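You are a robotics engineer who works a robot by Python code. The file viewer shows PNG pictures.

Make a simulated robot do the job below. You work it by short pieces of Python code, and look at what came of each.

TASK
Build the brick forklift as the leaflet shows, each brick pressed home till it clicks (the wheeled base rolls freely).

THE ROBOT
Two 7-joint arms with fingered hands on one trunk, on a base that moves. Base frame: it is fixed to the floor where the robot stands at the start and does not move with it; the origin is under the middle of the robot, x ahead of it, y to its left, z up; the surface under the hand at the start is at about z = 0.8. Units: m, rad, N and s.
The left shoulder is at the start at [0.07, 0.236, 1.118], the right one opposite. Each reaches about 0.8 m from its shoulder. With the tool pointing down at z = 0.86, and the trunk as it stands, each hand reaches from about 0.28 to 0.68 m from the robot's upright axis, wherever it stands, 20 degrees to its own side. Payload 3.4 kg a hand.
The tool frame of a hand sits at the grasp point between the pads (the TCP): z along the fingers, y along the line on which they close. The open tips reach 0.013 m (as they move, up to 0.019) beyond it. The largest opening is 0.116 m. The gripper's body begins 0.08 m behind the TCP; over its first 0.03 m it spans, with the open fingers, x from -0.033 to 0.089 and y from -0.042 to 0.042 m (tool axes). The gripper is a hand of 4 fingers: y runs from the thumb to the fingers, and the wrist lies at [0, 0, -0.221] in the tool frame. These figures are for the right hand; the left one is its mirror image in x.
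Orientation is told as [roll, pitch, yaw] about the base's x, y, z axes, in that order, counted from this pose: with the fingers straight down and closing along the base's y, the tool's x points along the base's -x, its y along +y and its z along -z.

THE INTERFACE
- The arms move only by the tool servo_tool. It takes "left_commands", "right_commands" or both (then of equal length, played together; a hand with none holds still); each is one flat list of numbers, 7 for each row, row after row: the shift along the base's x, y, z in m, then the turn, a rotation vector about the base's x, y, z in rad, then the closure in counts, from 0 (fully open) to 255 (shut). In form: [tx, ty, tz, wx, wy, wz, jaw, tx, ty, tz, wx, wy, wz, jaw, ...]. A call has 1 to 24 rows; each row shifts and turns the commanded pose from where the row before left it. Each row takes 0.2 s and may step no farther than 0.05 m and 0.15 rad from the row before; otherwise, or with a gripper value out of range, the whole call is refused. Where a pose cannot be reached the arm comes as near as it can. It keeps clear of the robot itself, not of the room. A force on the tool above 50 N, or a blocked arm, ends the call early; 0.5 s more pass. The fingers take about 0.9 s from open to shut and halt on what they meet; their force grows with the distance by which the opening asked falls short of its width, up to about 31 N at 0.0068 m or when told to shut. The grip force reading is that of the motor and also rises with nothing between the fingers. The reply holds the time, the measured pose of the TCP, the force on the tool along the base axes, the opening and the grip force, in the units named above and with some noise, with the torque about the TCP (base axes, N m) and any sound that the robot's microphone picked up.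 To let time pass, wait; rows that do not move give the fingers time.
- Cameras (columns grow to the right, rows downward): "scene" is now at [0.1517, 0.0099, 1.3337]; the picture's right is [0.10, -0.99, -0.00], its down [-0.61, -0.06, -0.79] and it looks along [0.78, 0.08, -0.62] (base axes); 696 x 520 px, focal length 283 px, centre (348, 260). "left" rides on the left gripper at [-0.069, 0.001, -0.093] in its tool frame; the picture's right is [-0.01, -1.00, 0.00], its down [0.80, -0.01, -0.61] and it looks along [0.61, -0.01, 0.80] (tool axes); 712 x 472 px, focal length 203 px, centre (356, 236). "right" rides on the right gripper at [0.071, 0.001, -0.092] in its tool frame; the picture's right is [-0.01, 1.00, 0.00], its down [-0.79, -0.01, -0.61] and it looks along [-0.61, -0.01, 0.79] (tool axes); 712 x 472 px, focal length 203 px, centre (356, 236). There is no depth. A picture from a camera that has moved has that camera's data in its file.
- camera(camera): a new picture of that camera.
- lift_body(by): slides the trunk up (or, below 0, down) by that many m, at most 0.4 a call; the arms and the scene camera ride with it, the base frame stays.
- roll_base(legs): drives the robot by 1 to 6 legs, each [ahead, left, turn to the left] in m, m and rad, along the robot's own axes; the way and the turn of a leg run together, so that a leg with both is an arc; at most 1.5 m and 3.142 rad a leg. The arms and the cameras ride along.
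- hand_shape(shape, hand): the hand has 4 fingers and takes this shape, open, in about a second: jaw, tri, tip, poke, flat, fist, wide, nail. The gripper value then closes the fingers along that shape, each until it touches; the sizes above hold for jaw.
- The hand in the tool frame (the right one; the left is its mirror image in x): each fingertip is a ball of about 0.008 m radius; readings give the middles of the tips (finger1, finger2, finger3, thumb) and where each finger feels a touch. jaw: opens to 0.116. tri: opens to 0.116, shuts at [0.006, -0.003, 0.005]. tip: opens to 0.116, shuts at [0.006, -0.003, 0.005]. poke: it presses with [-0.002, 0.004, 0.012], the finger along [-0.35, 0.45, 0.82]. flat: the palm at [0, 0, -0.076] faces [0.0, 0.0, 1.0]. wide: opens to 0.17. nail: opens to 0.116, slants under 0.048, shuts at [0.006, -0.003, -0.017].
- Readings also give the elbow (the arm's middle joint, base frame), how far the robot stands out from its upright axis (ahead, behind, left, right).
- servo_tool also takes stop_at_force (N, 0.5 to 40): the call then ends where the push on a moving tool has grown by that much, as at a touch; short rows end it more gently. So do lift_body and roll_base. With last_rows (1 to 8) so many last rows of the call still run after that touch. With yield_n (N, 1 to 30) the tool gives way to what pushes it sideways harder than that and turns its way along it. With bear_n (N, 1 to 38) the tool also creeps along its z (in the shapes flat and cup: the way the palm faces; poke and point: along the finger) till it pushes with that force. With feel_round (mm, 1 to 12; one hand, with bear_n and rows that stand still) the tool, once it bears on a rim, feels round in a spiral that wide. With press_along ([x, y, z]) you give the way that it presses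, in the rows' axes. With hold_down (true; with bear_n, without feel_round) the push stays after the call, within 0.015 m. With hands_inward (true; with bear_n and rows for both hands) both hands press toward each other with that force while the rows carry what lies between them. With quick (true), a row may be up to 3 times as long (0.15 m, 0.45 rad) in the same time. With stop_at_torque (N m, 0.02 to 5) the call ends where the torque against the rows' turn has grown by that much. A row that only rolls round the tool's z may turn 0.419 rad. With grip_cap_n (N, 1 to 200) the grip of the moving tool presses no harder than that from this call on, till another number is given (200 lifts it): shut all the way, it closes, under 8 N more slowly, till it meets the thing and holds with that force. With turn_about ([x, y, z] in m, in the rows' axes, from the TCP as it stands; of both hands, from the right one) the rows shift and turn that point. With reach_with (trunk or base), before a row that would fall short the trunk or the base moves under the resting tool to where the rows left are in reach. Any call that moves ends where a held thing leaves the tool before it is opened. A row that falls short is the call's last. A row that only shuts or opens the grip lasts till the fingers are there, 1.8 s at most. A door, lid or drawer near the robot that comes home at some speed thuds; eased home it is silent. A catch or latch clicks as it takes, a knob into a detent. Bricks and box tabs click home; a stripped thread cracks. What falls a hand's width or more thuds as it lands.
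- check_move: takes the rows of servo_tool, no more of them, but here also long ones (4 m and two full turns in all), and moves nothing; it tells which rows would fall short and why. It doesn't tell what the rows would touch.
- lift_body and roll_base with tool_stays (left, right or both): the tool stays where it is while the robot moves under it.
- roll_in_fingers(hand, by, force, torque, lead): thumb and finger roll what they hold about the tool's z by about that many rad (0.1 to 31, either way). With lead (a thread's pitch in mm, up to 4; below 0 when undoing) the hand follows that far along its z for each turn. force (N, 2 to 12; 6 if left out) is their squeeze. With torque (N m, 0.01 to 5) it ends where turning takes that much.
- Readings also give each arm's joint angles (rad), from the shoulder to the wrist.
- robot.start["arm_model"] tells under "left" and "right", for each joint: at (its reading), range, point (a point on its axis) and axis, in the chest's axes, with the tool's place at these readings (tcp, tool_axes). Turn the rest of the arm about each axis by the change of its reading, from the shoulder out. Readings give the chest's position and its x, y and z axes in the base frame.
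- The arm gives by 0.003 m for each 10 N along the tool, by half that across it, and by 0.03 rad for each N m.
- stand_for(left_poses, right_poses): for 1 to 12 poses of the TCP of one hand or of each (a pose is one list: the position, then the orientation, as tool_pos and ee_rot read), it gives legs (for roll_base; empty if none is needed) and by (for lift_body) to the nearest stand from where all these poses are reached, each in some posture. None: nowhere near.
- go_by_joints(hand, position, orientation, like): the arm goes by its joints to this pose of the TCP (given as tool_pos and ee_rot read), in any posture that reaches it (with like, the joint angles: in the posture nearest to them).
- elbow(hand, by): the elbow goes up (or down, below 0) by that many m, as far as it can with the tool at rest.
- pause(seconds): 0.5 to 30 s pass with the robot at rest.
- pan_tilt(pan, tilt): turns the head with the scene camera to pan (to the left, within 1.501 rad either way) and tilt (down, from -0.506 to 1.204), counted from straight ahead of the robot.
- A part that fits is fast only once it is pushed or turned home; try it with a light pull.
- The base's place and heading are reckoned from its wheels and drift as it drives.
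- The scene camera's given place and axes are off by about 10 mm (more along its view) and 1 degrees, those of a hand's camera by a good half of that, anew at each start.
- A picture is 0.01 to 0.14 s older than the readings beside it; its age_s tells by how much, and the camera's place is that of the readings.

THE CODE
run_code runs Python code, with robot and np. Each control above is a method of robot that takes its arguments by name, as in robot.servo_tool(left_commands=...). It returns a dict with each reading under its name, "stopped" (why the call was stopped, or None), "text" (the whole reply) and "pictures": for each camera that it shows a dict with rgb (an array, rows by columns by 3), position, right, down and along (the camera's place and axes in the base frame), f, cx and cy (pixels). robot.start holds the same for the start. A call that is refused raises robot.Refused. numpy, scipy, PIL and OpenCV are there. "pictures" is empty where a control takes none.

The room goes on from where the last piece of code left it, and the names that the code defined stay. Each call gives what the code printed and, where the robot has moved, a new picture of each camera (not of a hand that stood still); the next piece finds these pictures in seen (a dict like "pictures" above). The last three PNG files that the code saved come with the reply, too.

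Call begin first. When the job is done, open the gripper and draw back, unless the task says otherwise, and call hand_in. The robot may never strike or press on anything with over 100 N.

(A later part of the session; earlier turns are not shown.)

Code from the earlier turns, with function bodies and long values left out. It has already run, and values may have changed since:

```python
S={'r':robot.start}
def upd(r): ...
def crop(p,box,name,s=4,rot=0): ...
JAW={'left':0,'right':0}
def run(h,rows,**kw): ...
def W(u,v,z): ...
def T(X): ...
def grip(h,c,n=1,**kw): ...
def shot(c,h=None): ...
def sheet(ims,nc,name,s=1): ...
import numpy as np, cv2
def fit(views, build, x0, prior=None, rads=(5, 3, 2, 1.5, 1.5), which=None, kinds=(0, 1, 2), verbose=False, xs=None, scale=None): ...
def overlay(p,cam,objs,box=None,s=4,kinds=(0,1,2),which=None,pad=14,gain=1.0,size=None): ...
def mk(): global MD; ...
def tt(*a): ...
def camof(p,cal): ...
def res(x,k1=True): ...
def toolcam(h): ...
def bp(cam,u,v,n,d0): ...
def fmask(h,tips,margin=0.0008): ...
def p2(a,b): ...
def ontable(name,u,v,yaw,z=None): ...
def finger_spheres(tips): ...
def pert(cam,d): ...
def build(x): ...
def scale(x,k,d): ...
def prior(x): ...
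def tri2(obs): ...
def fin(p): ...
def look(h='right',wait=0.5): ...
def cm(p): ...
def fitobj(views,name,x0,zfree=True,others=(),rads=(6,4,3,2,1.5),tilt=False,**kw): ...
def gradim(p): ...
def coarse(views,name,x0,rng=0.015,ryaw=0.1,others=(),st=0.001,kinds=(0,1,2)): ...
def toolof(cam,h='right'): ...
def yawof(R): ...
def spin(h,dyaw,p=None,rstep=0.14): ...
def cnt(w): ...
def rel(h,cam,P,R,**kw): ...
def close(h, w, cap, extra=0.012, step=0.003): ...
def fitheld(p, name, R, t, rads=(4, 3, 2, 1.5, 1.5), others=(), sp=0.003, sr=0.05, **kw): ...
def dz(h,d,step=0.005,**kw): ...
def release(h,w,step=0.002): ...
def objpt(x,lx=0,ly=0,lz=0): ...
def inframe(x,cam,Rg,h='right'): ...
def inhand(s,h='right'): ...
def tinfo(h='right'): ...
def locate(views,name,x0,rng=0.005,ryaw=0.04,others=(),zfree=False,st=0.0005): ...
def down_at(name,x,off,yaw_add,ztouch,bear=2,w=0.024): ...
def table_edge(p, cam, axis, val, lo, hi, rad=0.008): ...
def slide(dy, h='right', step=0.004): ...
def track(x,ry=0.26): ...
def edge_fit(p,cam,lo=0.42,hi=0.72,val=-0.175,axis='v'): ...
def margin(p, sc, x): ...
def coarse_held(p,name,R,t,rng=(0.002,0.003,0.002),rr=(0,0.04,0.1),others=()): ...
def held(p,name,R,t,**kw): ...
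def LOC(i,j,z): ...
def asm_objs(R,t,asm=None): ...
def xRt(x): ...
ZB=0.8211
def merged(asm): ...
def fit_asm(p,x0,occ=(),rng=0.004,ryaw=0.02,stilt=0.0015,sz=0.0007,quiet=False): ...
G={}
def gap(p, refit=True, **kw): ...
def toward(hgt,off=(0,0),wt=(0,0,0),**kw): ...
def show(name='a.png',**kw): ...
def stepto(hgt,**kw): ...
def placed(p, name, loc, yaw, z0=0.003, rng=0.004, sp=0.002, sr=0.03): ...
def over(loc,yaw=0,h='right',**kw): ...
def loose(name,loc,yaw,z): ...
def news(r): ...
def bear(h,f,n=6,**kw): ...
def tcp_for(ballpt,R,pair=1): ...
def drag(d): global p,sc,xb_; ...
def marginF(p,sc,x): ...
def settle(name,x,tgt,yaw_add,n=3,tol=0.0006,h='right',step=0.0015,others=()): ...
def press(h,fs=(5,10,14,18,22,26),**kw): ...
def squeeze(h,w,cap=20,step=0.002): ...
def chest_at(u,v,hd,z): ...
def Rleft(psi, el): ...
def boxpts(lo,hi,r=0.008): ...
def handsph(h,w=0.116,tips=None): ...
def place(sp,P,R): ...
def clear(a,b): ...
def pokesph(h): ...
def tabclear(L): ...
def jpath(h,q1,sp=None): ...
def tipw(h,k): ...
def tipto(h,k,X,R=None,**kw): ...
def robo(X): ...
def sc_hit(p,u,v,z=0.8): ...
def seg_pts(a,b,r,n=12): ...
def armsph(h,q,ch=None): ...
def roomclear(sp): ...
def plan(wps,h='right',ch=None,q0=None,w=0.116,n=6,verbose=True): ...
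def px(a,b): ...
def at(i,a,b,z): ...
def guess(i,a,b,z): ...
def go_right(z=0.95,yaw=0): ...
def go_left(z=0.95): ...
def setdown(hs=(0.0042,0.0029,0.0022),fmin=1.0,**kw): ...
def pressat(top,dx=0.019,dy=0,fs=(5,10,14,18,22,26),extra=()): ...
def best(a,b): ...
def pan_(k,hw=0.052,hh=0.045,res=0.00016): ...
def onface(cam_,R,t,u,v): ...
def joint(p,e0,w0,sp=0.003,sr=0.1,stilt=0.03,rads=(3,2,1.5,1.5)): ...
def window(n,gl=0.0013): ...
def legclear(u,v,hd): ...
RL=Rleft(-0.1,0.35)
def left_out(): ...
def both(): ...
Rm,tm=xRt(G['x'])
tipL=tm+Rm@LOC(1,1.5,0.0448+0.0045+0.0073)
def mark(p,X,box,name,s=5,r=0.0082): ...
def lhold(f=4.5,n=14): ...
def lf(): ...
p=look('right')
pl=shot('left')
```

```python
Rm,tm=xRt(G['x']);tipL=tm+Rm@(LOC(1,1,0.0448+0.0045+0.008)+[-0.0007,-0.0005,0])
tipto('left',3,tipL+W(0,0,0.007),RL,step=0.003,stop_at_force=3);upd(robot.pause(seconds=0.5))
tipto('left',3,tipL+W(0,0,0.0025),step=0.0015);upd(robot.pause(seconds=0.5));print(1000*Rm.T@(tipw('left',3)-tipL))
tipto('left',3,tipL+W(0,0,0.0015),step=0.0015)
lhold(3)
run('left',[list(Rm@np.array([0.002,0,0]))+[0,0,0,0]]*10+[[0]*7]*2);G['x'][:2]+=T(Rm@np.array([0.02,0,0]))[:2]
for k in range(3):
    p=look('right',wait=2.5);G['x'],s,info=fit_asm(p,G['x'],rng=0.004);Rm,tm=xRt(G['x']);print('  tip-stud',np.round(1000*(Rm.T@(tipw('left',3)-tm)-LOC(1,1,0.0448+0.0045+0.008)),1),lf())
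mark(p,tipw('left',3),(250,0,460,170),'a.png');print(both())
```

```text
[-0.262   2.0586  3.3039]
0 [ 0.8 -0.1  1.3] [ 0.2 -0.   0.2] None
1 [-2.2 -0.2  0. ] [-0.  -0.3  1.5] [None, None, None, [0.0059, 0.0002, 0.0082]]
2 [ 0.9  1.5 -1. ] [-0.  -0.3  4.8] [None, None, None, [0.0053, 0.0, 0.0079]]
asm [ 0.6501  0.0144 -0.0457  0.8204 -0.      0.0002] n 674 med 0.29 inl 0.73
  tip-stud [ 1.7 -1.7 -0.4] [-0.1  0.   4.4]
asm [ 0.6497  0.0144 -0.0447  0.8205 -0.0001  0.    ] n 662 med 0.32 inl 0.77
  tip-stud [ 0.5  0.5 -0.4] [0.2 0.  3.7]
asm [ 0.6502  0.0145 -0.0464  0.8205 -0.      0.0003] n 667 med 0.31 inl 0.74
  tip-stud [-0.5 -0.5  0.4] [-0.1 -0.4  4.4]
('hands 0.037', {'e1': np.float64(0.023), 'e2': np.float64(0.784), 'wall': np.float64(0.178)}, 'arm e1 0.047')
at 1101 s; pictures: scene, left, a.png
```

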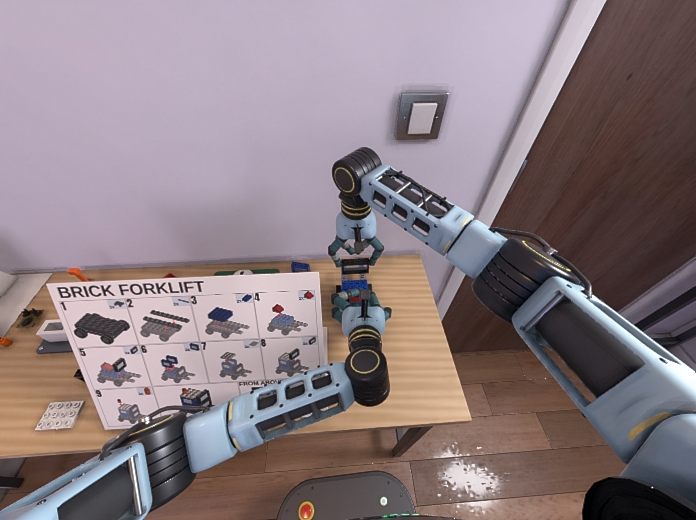

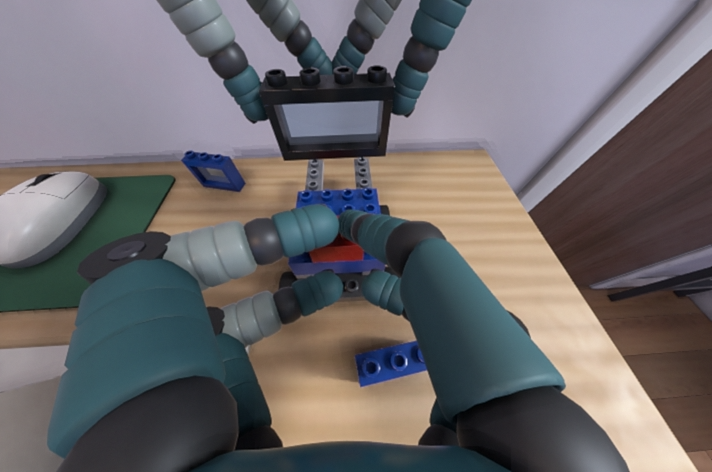

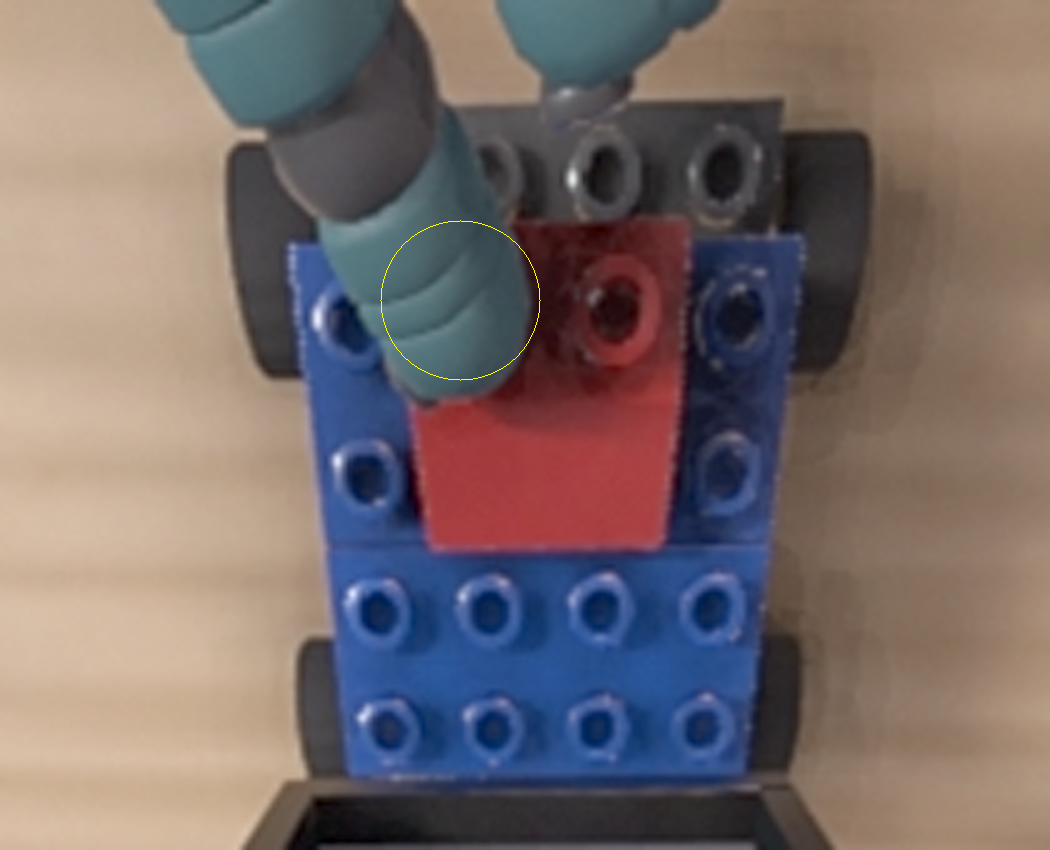

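```python
run('left',[[0,0,-0.0005,0,0,0,0]]*2+[[0]*7]*3);print(lf())
gap(look('right'),rng=0.003)
toward(0.045,off=(0.003,0),step=0.005,stop_at_force=3);gap(look('right'),rng=0.004,ryaw=0.02)
toward(0.028,off=(0.003,0),step=0.005,stop_at_force=3);gap(look('right'),rng=0.004,ryaw=0.02);print(lf(),both())
toward(0.008,off=(0.003,0),step=0.002,stop_at_force=2);gap(look('right'),rng=0.003,ryaw=0.02);print(lf(),both())
stepto(0.0065,off=(0.001,0));e,w=stepto(0.0057,off=(0.0002,0));print(lf());show(gain=1.8)
```

```text
[ 0.3 -0.3  5.6]
held win4 t [19.3327  0.4185 35.2596] rot vs guess [-0.0009  0.0008 -0.0004] sd [0.1056 0.1222 0.2751 4.6517 3.5264 3.0344] n 333 med 0.25 inl 0.83
asm [ 0.6495  0.0144 -0.046   0.8206 -0.0001 -0.    ] n 595 med 0.29 inl 0.77
  GAP mm [-10.17  -1.01  54.85] rot [-0.0081  0.0015  0.0078]
held win4 t [19.255   0.4254 35.2313] rot vs guess [-0.0002 -0.0011  0.0012] sd [0.1009 0.1226 0.275  4.6806 3.2748 2.9509] n 339 med 0.23 inl 0.90
asm [ 0.6501  0.014  -0.048   0.8212 -0.0001 -0.    ] n 673 med 0.28 inl 0.79
  GAP mm [ 3.25  0.32 45.3 ] rot [-0.0007 -0.0067 -0.0009]
held win4 t [19.2739  0.4383 35.2389] rot vs guess [-0.0003 -0.0005  0.0007] sd [0.1019 0.1221 0.2739 4.5903 3.2975 2.9402] n 338 med 0.24 inl 0.91
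asm [ 0.6484  0.0146 -0.0479  0.8223 -0.0001 -0.0001] n 688 med 0.30 inl 0.77
  GAP mm [ 2.92  0.35 29.12] rot [ 0.0008  0.0055 -0.0013]
[0.4 0.3 6.1] ('hands 0.049', {'e1': np.float64(0.023), 'e2': np.float64(0.785), 'wall': np.float64(0.178)}, 'arm e1 0.047')
held win4 t [19.1342  0.3696 35.231 ] rot vs guess [ 0.0009 -0.0039  0.0006] sd [0.1179 0.1414 0.2985 5.0748 3.5881 3.2211] n 318 med 0.27 inl 0.81
asm [ 0.6507  0.015  -0.0473  0.8217  0.0001 -0.    ] n 590 med 0.28 inl 0.81
  GAP mm [ 2.64 -0.49  7.18] rot [ 0.0001 -0.0069 -0.0029]
[ 0.2 -0.3  6. ] ('hands 0.040', {'e1': np.float64(0.024), 'e2': np.float64(0.785), 'wall': np.float64(0.178)}, 'arm e1 0.047')
held win4 t [19.2637  0.4126 35.241 ] rot vs guess [-0.0009  0.0028 -0.0005] sd [0.1457 0.1589 0.3002 5.4178 4.1444 3.4396] n 242 med 0.24 inl 0.86
asm [ 0.6495  0.015  -0.0467  0.82    0.0001  0.0004] n 608 med 0.28 inl 0.79
  GAP mm [ 0.56 -0.36  6.86] rot [ 0.0018  0.006  -0.0023]
  F [-0.15, 0.02, -0.35] M [0.01, 0.0, 0.01]
held win4 t [19.2713  0.4331 35.3167] rot vs guess [-0.0008  0.0011 -0.0004] sd [0.1194 0.1499 0.2974 5.2437 3.5517 3.1906] n 290 med 0.22 inl 0.87
asm [ 0.6503  0.0146 -0.0472  0.8208  0.0001  0.0002] n 591 med 0.28 inl 0.80
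  GAP mm [ 1.29 -0.14  5.94] rot [ 0.0012 -0.0014  0.0076]
  F [-0.14, -0.07, -0.02] M [0.0, 0.01, 0.06]
[ 0.5 -0.4  5.1]
at 1113 s; pictures: scene, right, a.png
```

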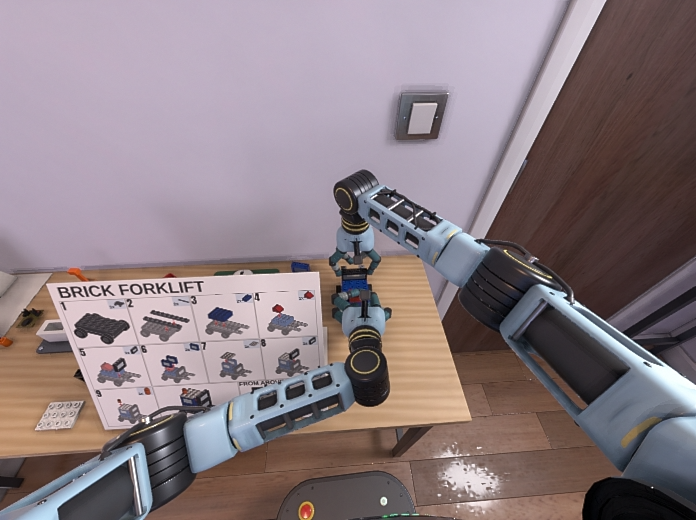

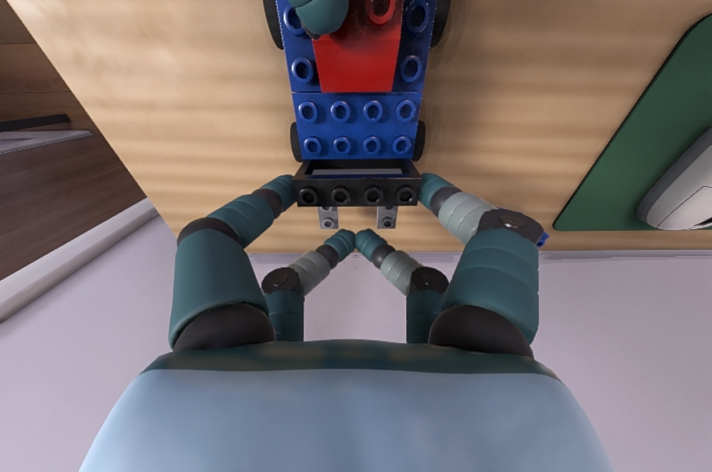

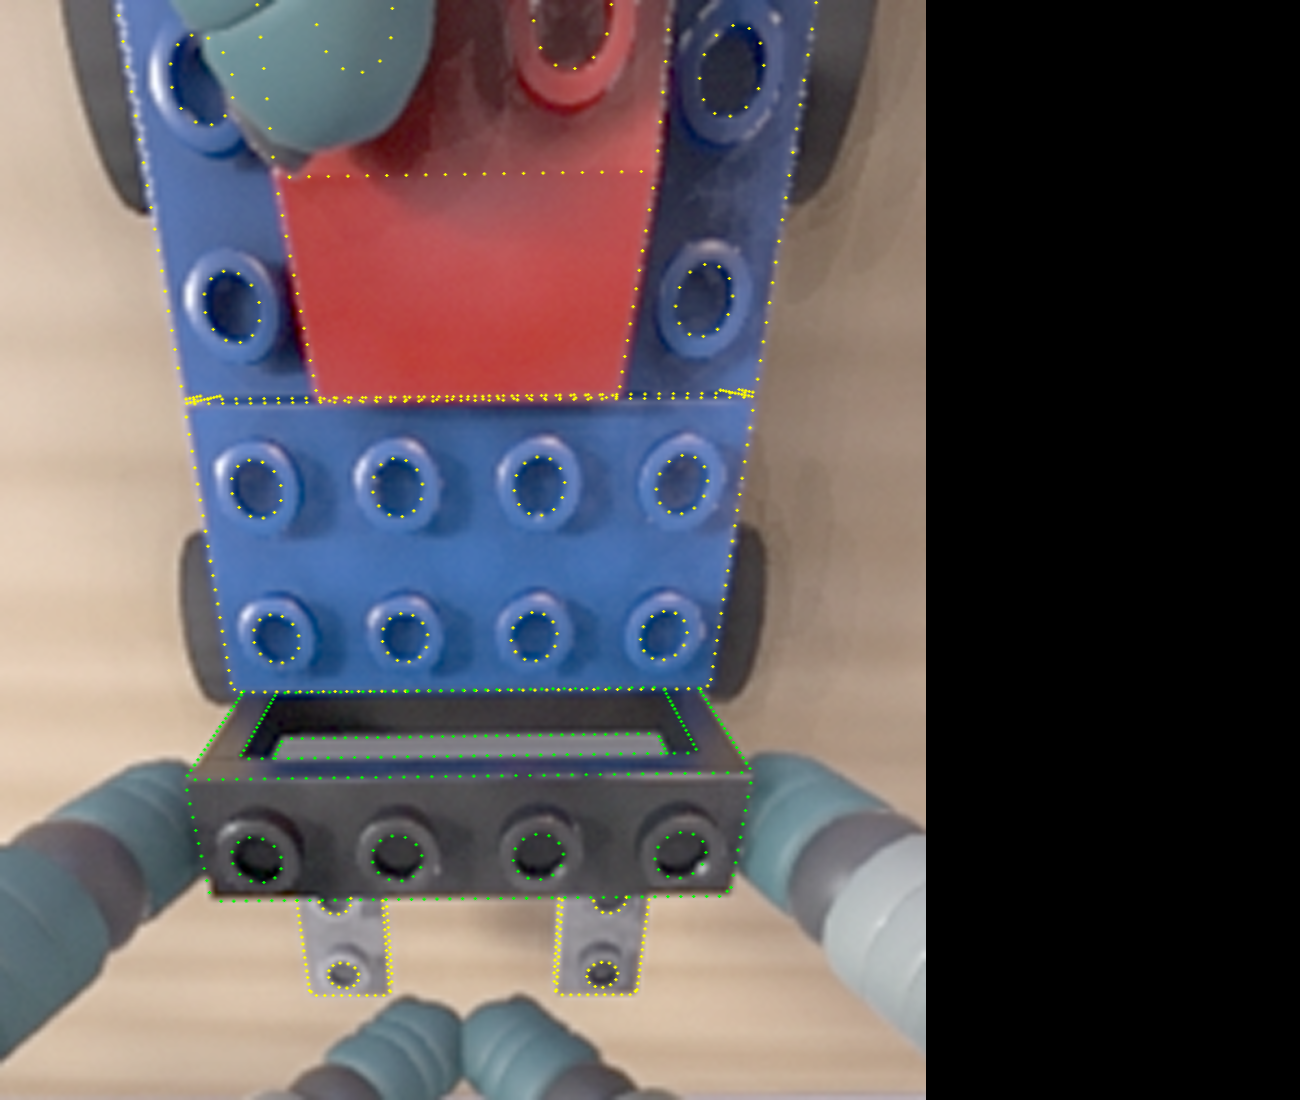

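```python
e,w=gap(look('right'),rng=0.002,ryaw=0);print(S['r']['t'],lf(),both())
for k in range(4):
    if np.abs(e[:2]).max()<0.0005 and e[2]>0.0046: break
    e,w=stepto(0.0055,off=(0.0001,0))
print(lf());show(gain=1.8)
```

```text
held win4 t [19.1802  0.4632 35.2773] rot vs guess [-0.0009 -0.0013  0.0011] sd [0.1235 0.1518 0.3009 5.2937 3.6808 3.2863] n 286 med 0.24 inl 0.84
asm [ 0.6504  0.0147 -0.0473  0.8209  0.0002  0.0003] n 593 med 0.26 inl 0.81
  GAP mm [ 1.23 -0.23  5.94] rot [ 0.0011 -0.004   0.0061]
1113.2 [-0.  -1.   5.5] ('hands 0.039', {'e1': np.float64(0.025), 'e2': np.float64(0.786), 'wall': np.float64(0.177)}, 'arm e1 0.047')
held win4 t [19.1708  0.4244 35.2688] rot vs guess [ 0.0009 -0.0017 -0.0014] sd [0.1484 0.1629 0.3076 5.4668 4.1339 3.4402] n 246 med 0.24 inl 0.84
asm [ 0.6506  0.015  -0.0458  0.8211 -0.0001  0.0003] n 580 med 0.26 inl 0.82
  GAP mm [0.06 0.17 5.37] rot [-0.0008 -0.0056 -0.0012]
  F [0.06, -0.12, -0.34] M [0.0, 0.0, 0.0]
[-0.1  0.3  6.1]
at 1115 s; pictures: scene, a.png
```

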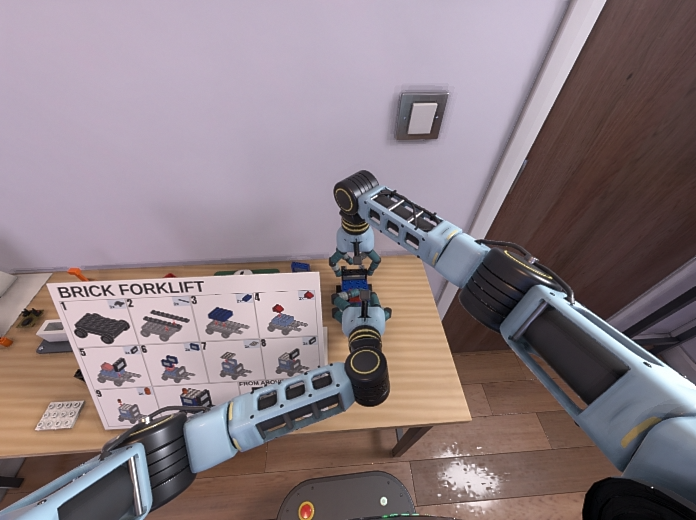

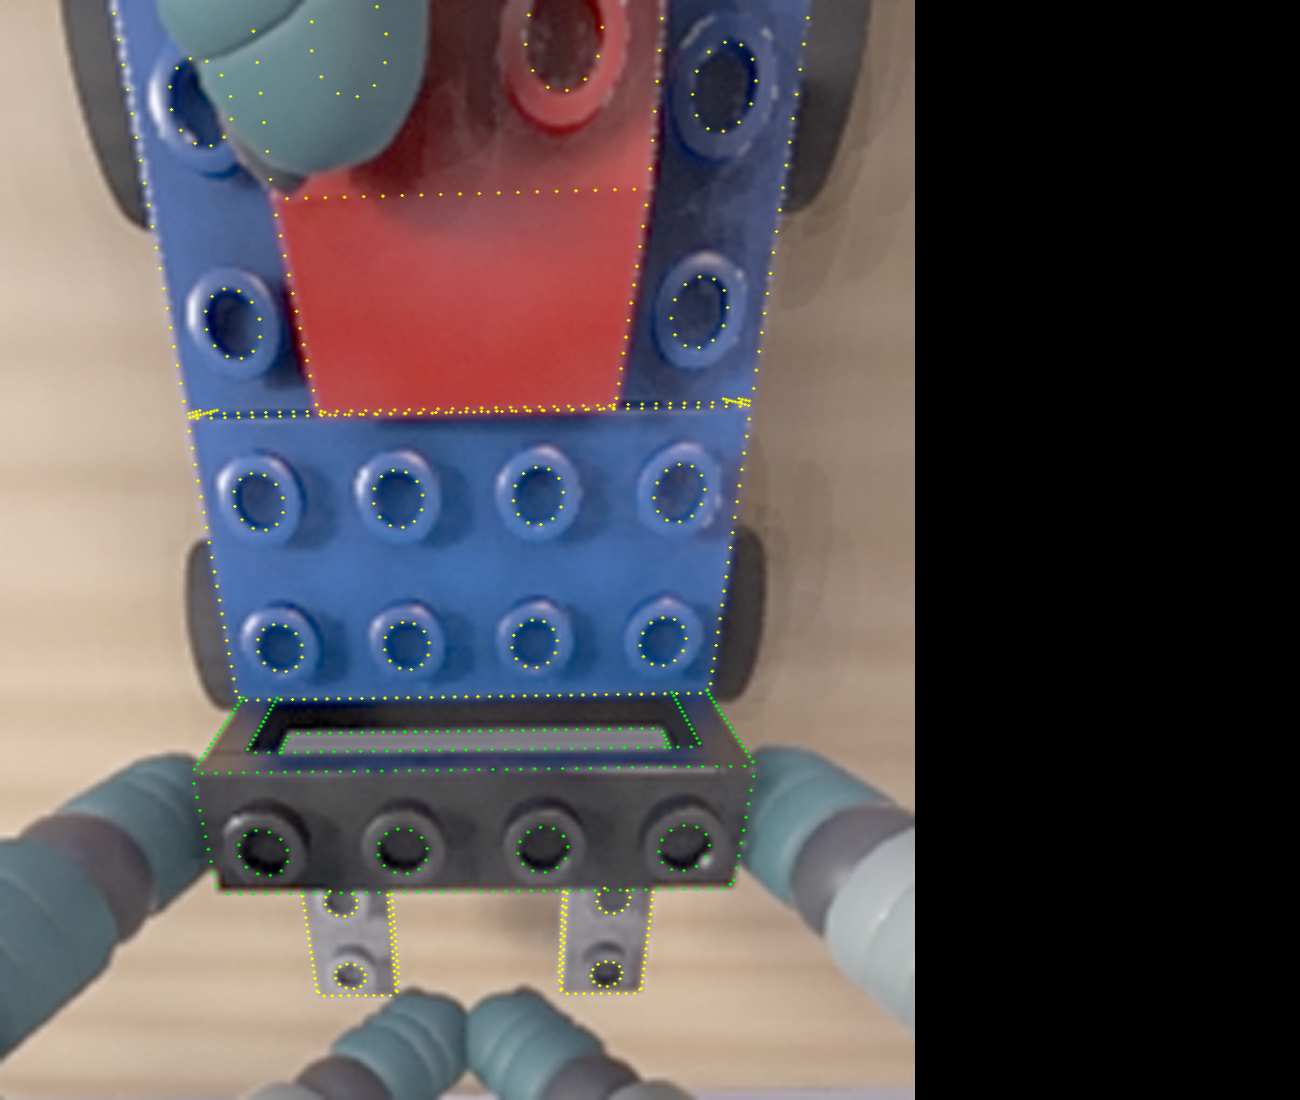

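```python
PINCH=np.array([G['th'][0],G['th'][1],0.005]);PINCH[0]=0.0192
def state(e0=None):
    p=look('right');y=G.get('yl',np.r_[0,0,0.004,0,0,0]);y=joint(p,y[:3],y[3:],sp=0.0015,sr=0.03,stilt=0.004,rads=(2.5,2,1.5,1.5));G['yl']=y[6:];G['x']=y[:6]
    R,t=xRt(G['x']);tp,tR=toolof(cm(p));off=R.T@(tp+tR@PINCH-t)-G['loc'];r=S['r']
    print('   pinch over seat',np.round(off*1000,2),'F',np.round(T(r['right_mean force']),1),'L',lf(),'w',r['right_gripper_width'],r['right_finger_force']);return off
def nudge(off,dzz,gain=0.8,**kw):
    R,t=xRt(G['x']);d=R@np.array([-gain*off[0],-gain*off[1],dzz]);r=run('right',[list(d/2)+[0,0,0,JAW['right']]]*2+[[0,0,0,0,0,0,JAW['right']]],**kw)
    if r.get('heard'): print('HEARD',r['heard'])
    return r
G['yl']=np.r_[e,w];off=state()
for k in range(5):
    nudge(off,-0.001);off=state()
    if S['r']['right_mean force'][2]>1.5: break
show(gain=1.8)
```

```text
asm [ 0.6504  0.015  -0.0457  0.8213  0.0001  0.0015] PART mm [0.12 0.01 5.4 ] rot [-0.0017 -0.0036 -0.0013] sd [0.16 0.19 0.34 6.94 4.95 4.01] n 818 med 0.25 inl 0.85
   pinch over seat [-0.13  0.07 35.68] F [-0.2 -0.1  0.2] L [ 0.1 -0.2  5.1] w 0.0387 2.8
asm [ 0.6506  0.0154 -0.0464  0.822   0.0006  0.0016] PART mm [0.34 0.57 4.35] rot [ 0.0003 -0.0255 -0.0004] sd [0.17 0.2  0.36 7.39 5.13 4.14] n 800 med 0.24 inl 0.84
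   pinch over seat [-0.52  0.51 34.49] F [ 0.  -0.5  0. ] L [ 0.1 -0.   7. ] w 0.0387 2.9
asm [ 0.6495  0.0153 -0.0443  0.8213  0.0011 -0.0001] PART mm [2.73 0.54 4.18] rot [ 0.0087 -0.0853  0.0041] sd [0.18 0.27 0.48 8.06 5.02 3.97] n 848 med 0.30 inl 0.74
   pinch over seat [-0.14  0.22 33.36] F [-0.3 -0.2  0. ] L [-0.2 -0.3  5.1] w 0.0387 3.1
asm [ 0.6488  0.016  -0.0441  0.8212  0.0009  0.0004] PART mm [ 3.14 -0.79  3.68] rot [-0.0187 -0.1061 -0.0077] sd [0.18 0.31 0.47 8.99 4.52 3.93] n 810 med 0.27 inl 0.80
   pinch over seat [-0.44  0.15 32.5 ] F [-0.3  0.   1.8] L [ 0.  -0.4  6.5] w 0.0387 2.6
at 1119 s; pictures: scene, right, a.png
```

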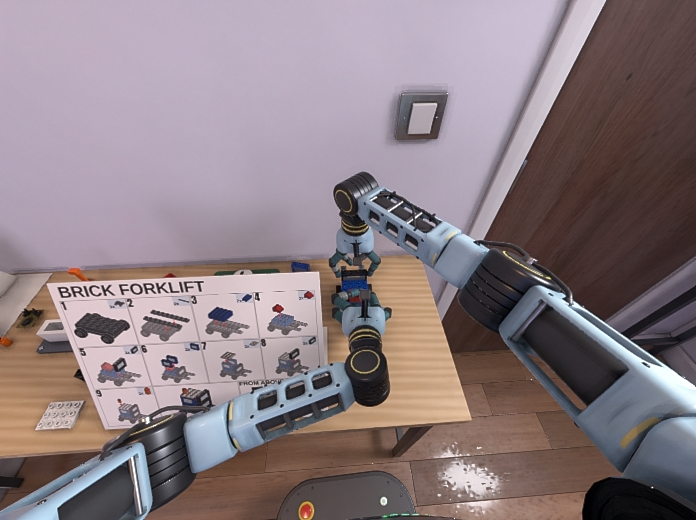

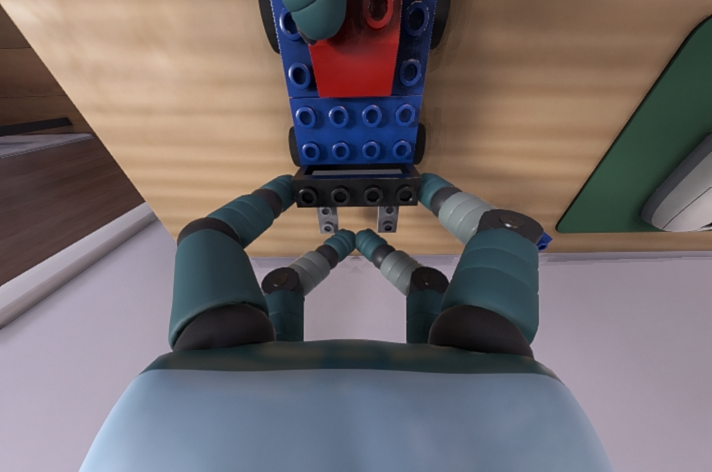

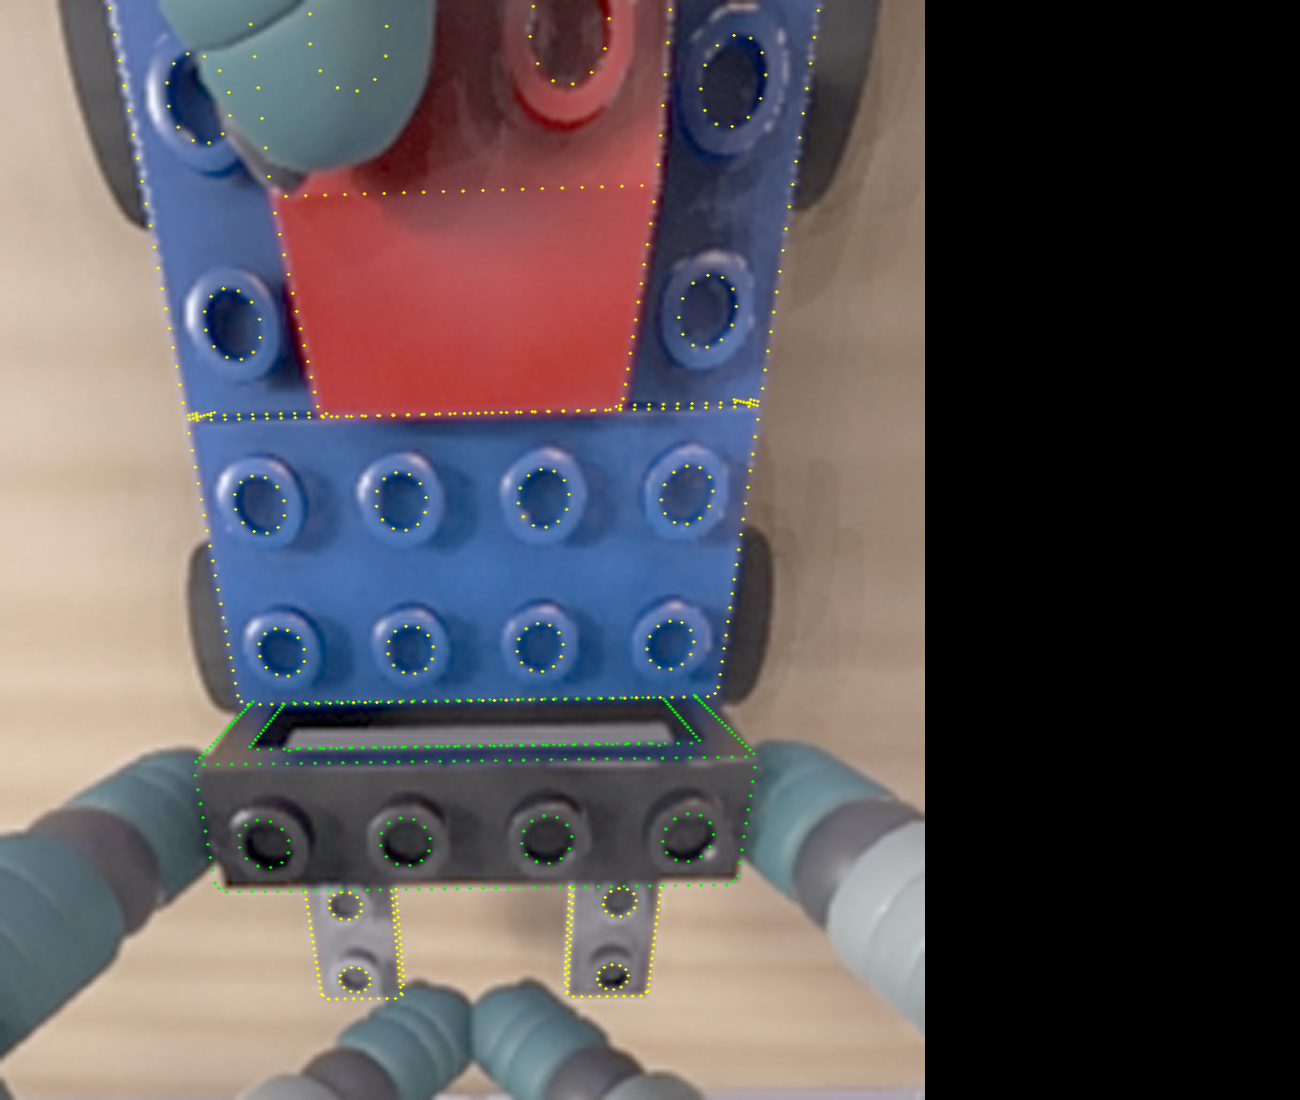

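```python
p=look('right');ims=[]
for w0 in (0.02,-0.015):
    y=joint(p,np.array([0,0,0.003]),np.array([0,w0,0]),sp=0.001,sr=0.015,stilt=0.004,rads=(1.5,1.5));ims.append(overlay(p,*G['scene'],box=(285,135,430,215),s=8,gain=1.9))
sheet(ims,1,'a.png');pl=shot('left');crop(pl,(260,110,450,240),'b.png',6);print(S['r']['right_mean force'],lf())
```

```text
asm [ 0.6489  0.0161 -0.0439  0.821   0.0003 -0.0004] PART mm [0.02 0.1  2.75] rot [ 0.0001 -0.0062 -0.0012] sd [0.18 0.2  0.37 6.98 5.15 4.4 ] n 759 med 0.26 inl 0.82
asm [ 0.6489  0.0161 -0.0439  0.821   0.0002  0.0001] PART mm [ 0.27 -0.01  2.77] rot [-0.0024 -0.02    0.0022] sd [0.17 0.19 0.34 6.49 4.74 3.83] n 787 med 0.25 inl 0.86
[0.08, -1.09, 2.0] [-0.2  0.2  6.3]
at 1120 s; pictures: scene, a.png, b.png
```

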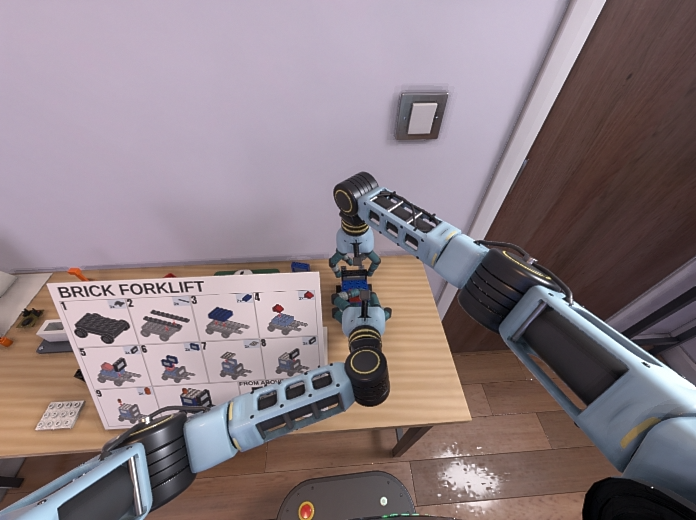

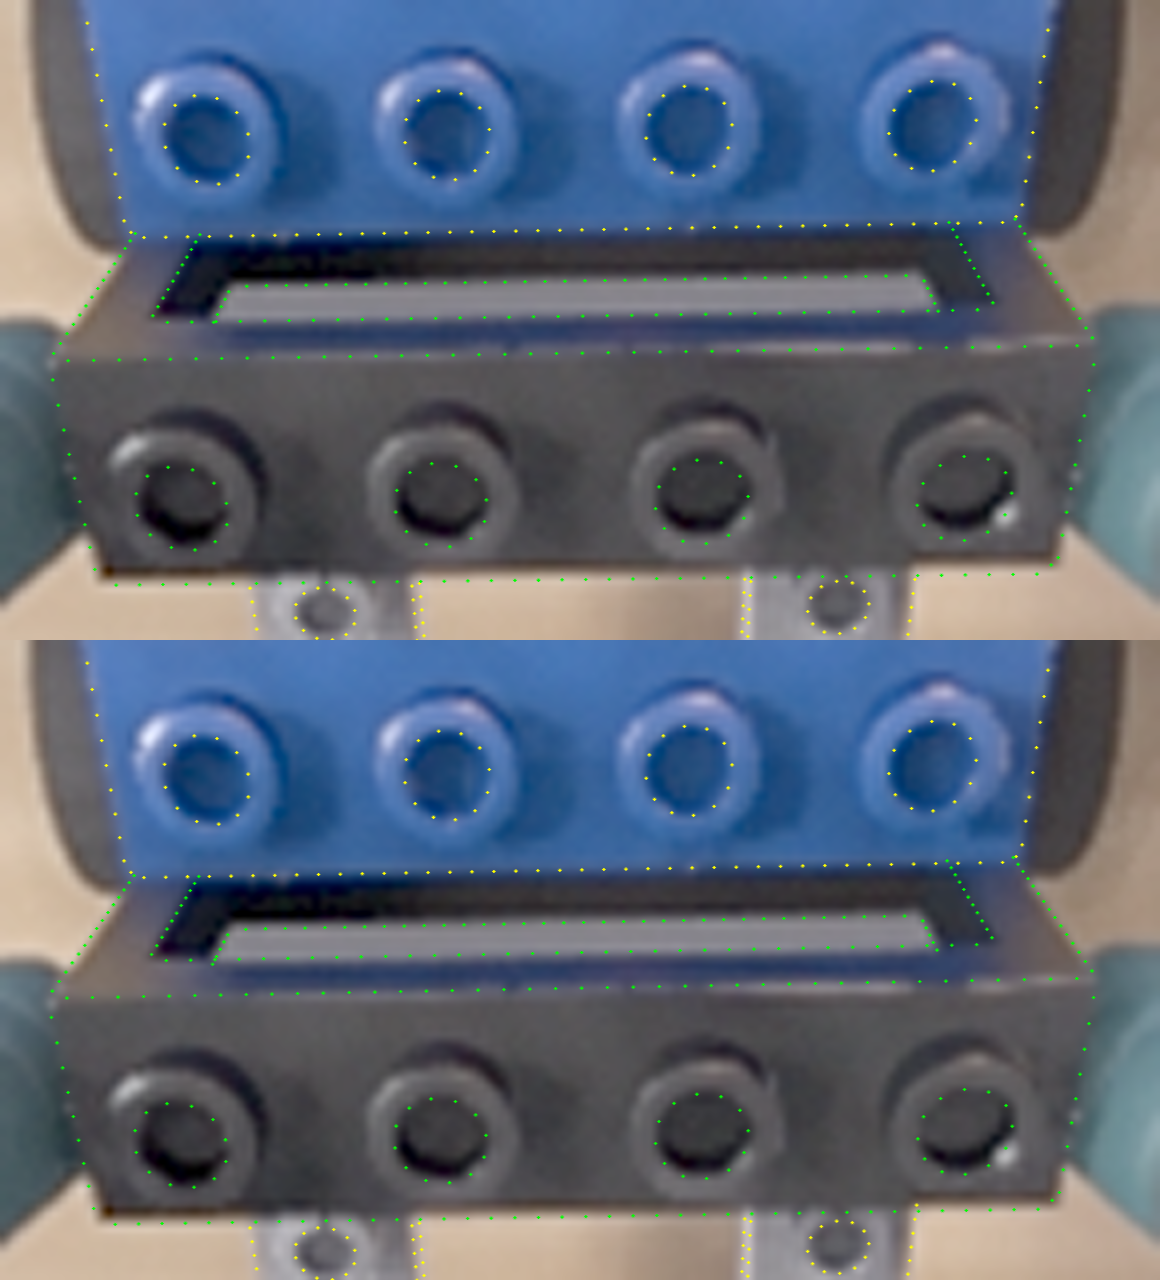

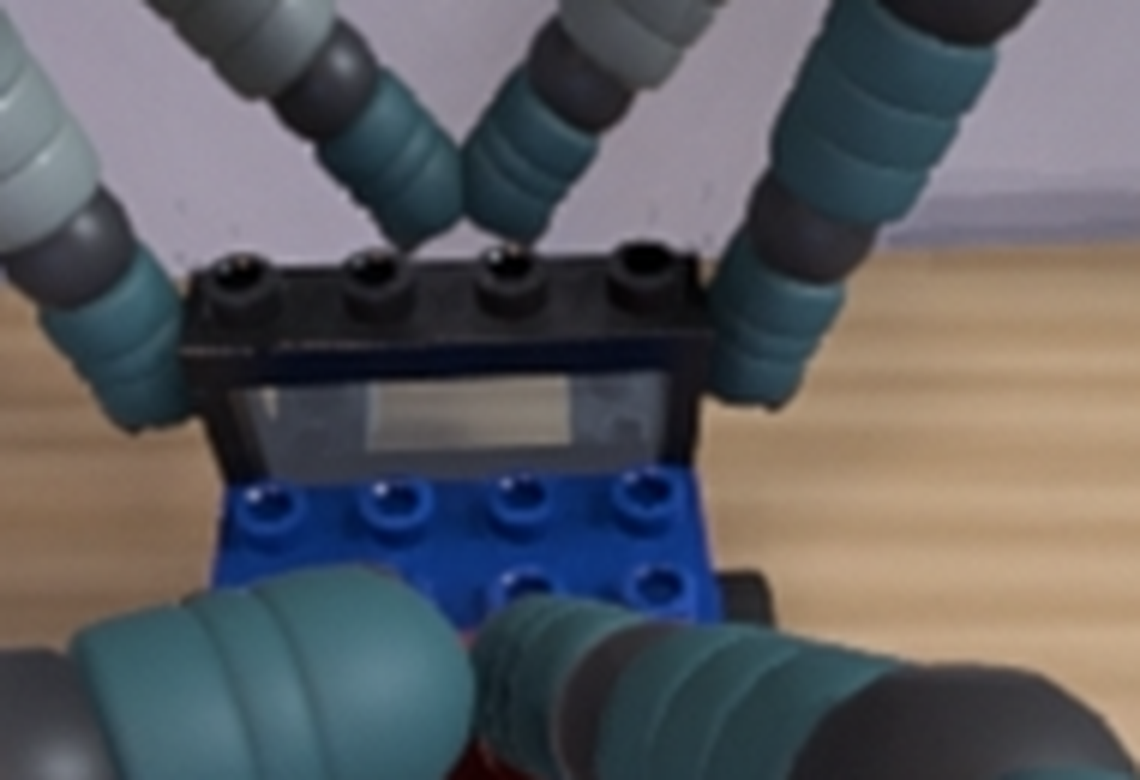

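```python
def state(z=None):
    p=look('right');y0=G['yl'];y=joint(p,np.array([0,0,y0[2] if z is None else z]),np.array([0,-0.005,0]),sp=0.001,sr=0.015,stilt=0.004,rads=(2,1.5,1.5));G['yl']=y[6:];G['x']=y[:6]
    R,t=xRt(G['x']);tp,tR=toolof(cm(p));off=R.T@(tp+tR@PINCH-t)-G['loc'];r=S['r']
    print('   pinch over seat',np.round(off*1000,2),'F',np.round(T(r['right_mean force']),1),'L',lf(),'w',r['right_gripper_width'],r['right_finger_force'],r.get('heard'));return off
G['yl']=y[6:]
for cap in (6,10,14):
    r=grip('right',255,n=4,grip_cap_n=cap);print(cap,r['right_fingertips'][0],r['right_fingertips'][3],r.get('right_touch'),r['right_mean force'],r.get('heard'))
off=state()
for k in range(8):
    r=nudge(off,-0.001,gain=0.5);off=state()
    if r.get('heard') or S['r'].get('heard') or S['r']['right_mean force'][2]>15 or lf()[2]<1.5 or abs(off[0])>0.002: break
show(gain=1.8)
```

```text
6 [0.0184, 0.0377, 0.0049] [0.019, -0.0374, 0.0045] [[0.0191, 0.032, 0.0049], None, None, [0.0184, -0.0304, 0.004]] [-0.3, -0.31, 1.4] None
10 [0.0184, 0.0377, 0.0049] [0.019, -0.0374, 0.0045] [[0.0194, 0.0327, 0.0042], None, None, [0.0195, -0.0308, 0.0042]] [-0.08, -0.19, 0.98] None
14 [0.0184, 0.0377, 0.0049] [0.0185, -0.0358, 0.0038] [[0.0194, 0.0332, 0.0041], None, None, [0.0185, -0.0304, 0.0036]] [-0.01, -0.75, 0.68] None
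asm [ 0.6488  0.0154 -0.0441  0.8218  0.0002 -0.001 ] PART mm [-0.11  0.12  2.24] rot [-0.0019 -0.0165 -0.001 ] sd [ 0.38  0.33  0.69 10.15 10.99  5.71] n 515 med 0.40 inl 0.66
   pinch over seat [ 1.21 -0.02 31.85] F [ 0.4 -1.   0.5] L [-0.2  0.8  6.6] w 0.0363 14.2 None
asm [ 0.65    0.0153 -0.0441  0.822   0.     -0.0004] PART mm [-0.91 -0.33  1.08] rot [-0.0052 -0.0199 -0.0009] sd [ 0.33  0.28  0.63 10.12 10.52  5.54] n 610 med 0.26 inl 0.81
   pinch over seat [-0.11  0.   31.67] F [ 0.3 -0.8  1.3] L [-0.1  0.   6.2] w 0.0363 13.8 None
asm [ 0.6501  0.0154 -0.0442  0.8217  0.0012  0.0001] PART mm [0.33 0.04 2.09] rot [-0.0015 -0.0191  0.0036] sd [0.17 0.2  0.36 6.54 4.94 3.89] n 778 med 0.25 inl 0.84
   pinch over seat [-0.6  -0.04 31.59] F [ 0.4 -0.7  3.1] L [-0.5 -0.4  6.4] w 0.0363 14.2 None
asm [ 0.6503  0.015  -0.0415  0.8211  0.0008  0.0043] PART mm [-1.39 -0.02  2.19] rot [-0.0011  0.0026  0.0033] sd [0.19 0.19 0.36 6.49 5.16 3.96] n 591 med 0.32 inl 0.73
   pinch over seat [-1.61 -0.16 31.3 ] F [ 0.1 -0.4  5.4] L [-0.3  0.4  6.3] w 0.0363 13.7 None
asm [ 0.6506  0.0146 -0.0439  0.8206  0.001   0.0019] PART mm [0.11 1.39 2.79] rot [-0.0046  0.005   0.0003] sd [ 0.33  0.3   0.62 10.16  9.33  6.87] n 457 med 0.39 inl 0.65
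   pinch over seat [-1.75 -0.08 30.3 ] F [-0.1 -0.6  5. ] L [-0.3 -0.5  5.7] w 0.0363 14.0 None
asm [ 0.6516  0.0155 -0.0439  0.8212  0.0008  0.0009] PART mm [-0.24 -0.71  2.82] rot [ 0.0025 -0.0353  0.0038] sd [0.23 0.27 0.6  9.88 4.92 5.44] n 739 med 0.28 inl 0.78
   pinch over seat [ 0.98  0.01 29.11] F [-0.1 -0.7  5.2] L [0.5 0.3 5.7] w 0.0363 13.9 None
asm [ 0.6515  0.0154 -0.0435  0.8211  0.0006  0.0013] PART mm [0.1  0.05 0.59] rot [-0.0014  0.0169  0.0005] sd [0.17 0.19 0.37 6.52 4.96 4.14] n 814 med 0.29 inl 0.82
   pinch over seat [ 0.7  -0.15 28.7 ] F [ 0.1 -0.4  5.7] L [ 0.1 -0.1  6.2] w 0.0363 14.1 None
HEARD click
asm [ 0.6511  0.0154 -0.0422  0.8213  0.0004  0.0023] PART mm [ 0.25 -0.2   0.59] rot [0.0025 0.0145 0.0012] sd [ 0.35  0.38  0.61 11.11  8.84  7.45] n 464 med 0.38 inl 0.63
   pinch over seat [-1.51 -0.04 28.45] F [-0.8 -1.1  7.9] L [0.9 0.3 5. ] w 0.0363 13.8 None
at 1134 s; pictures: scene, right, a.png
```

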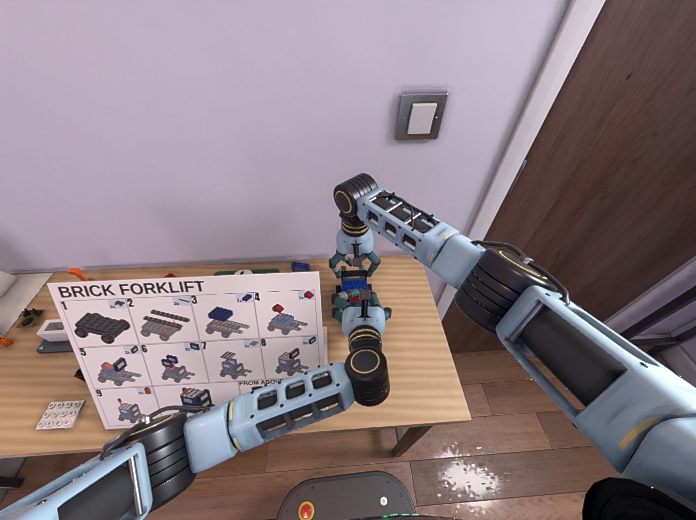

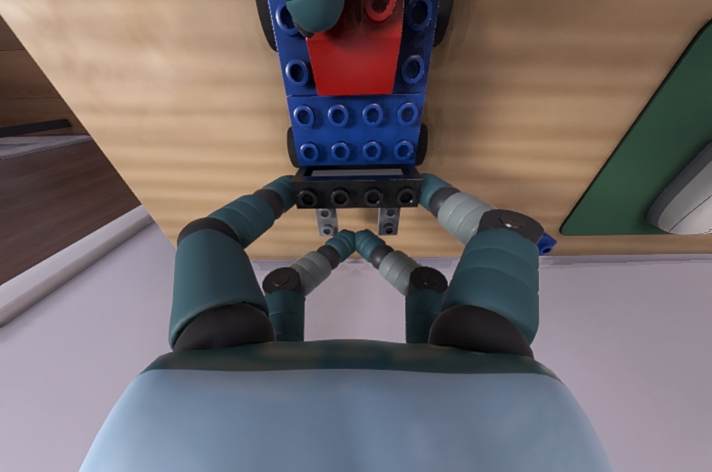

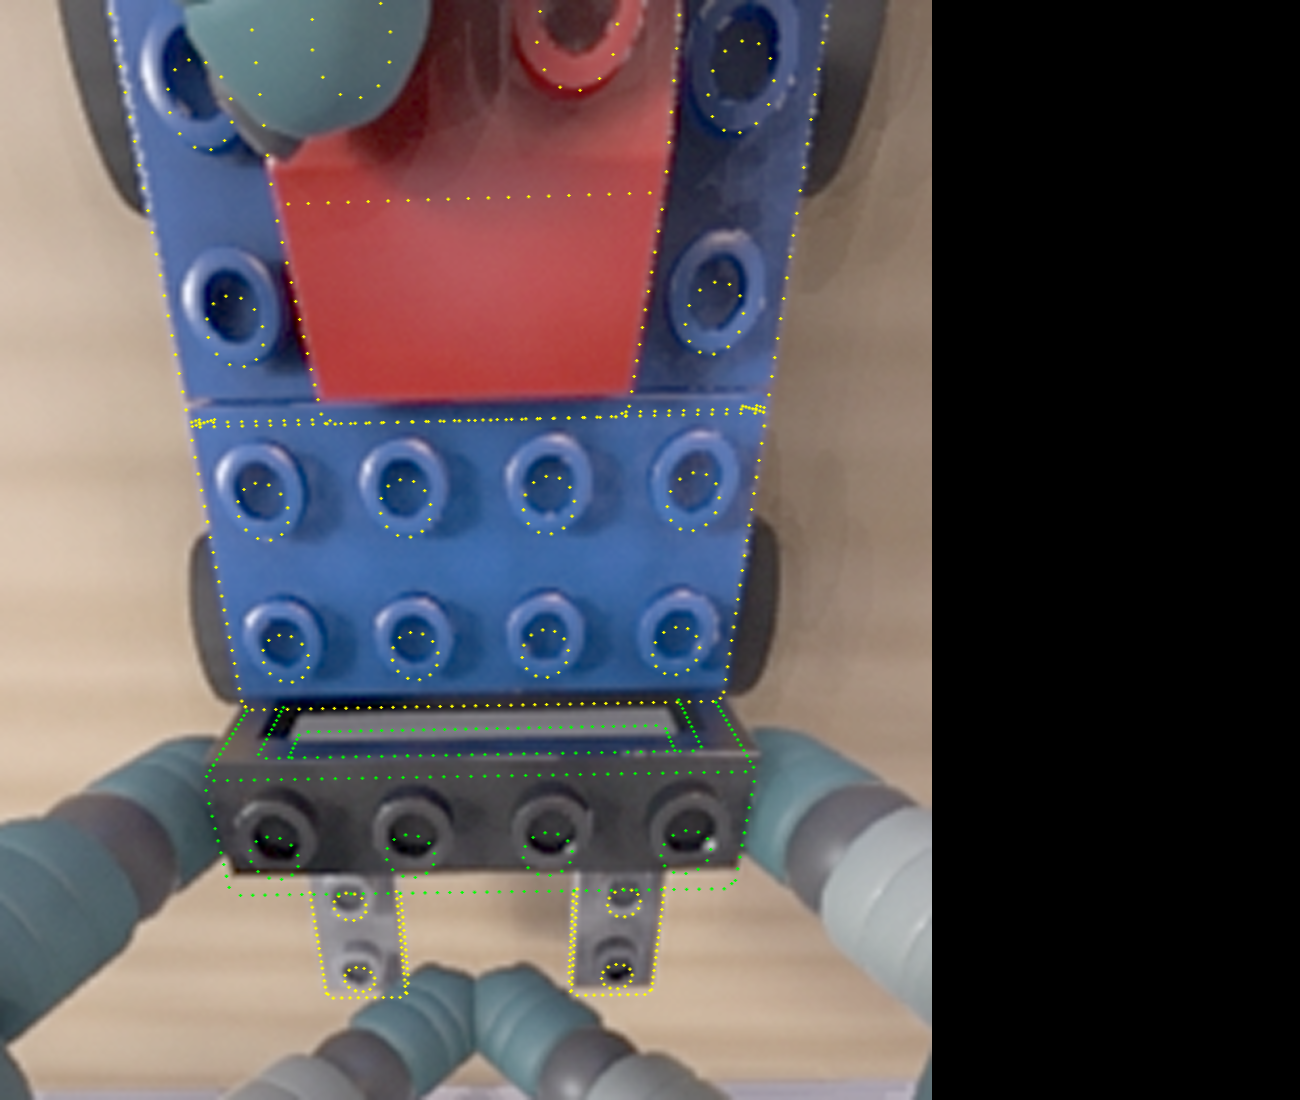

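```python
dz('right',0.0015,step=0.0008)
grip('right',cnt(0.08),n=4);dz('right',0.035,step=0.005)
dz('left',0.004,step=0.001);dz('left',0.012,step=0.003)
run('left',[list(W(-0.006,-0.002,0.002))+[0,0,0,0]]*9)
G['x']=np.r_[G['x'][:3],ZB,0,0]
y=placed(look('right'),'win4',G['loc'],G['yaw'],z0=0.0005,rng=0.007,sp=0.001,sr=0.015);show(gain=1.7);pl=shot('left');crop(pl,(240,90,470,260),'b.png',5);print(both())
```

```text
asm [ 0.6503  0.0153 -0.0432  0.8209] PART mm [-0.08  0.06 -0.  ] rot [-0.0008  0.0067  0.0031] sd [0.19 0.28 0.44 8.55 4.93 4.39] n 990 med 0.26 inl 0.82
('hands 0.069', {'e1': np.float64(0.043), 'e2': np.float64(0.813), 'wall': np.float64(0.232)}, 'arm e1 0.101')
at 1145 s; pictures: scene, right, left, a.png, b.png
```

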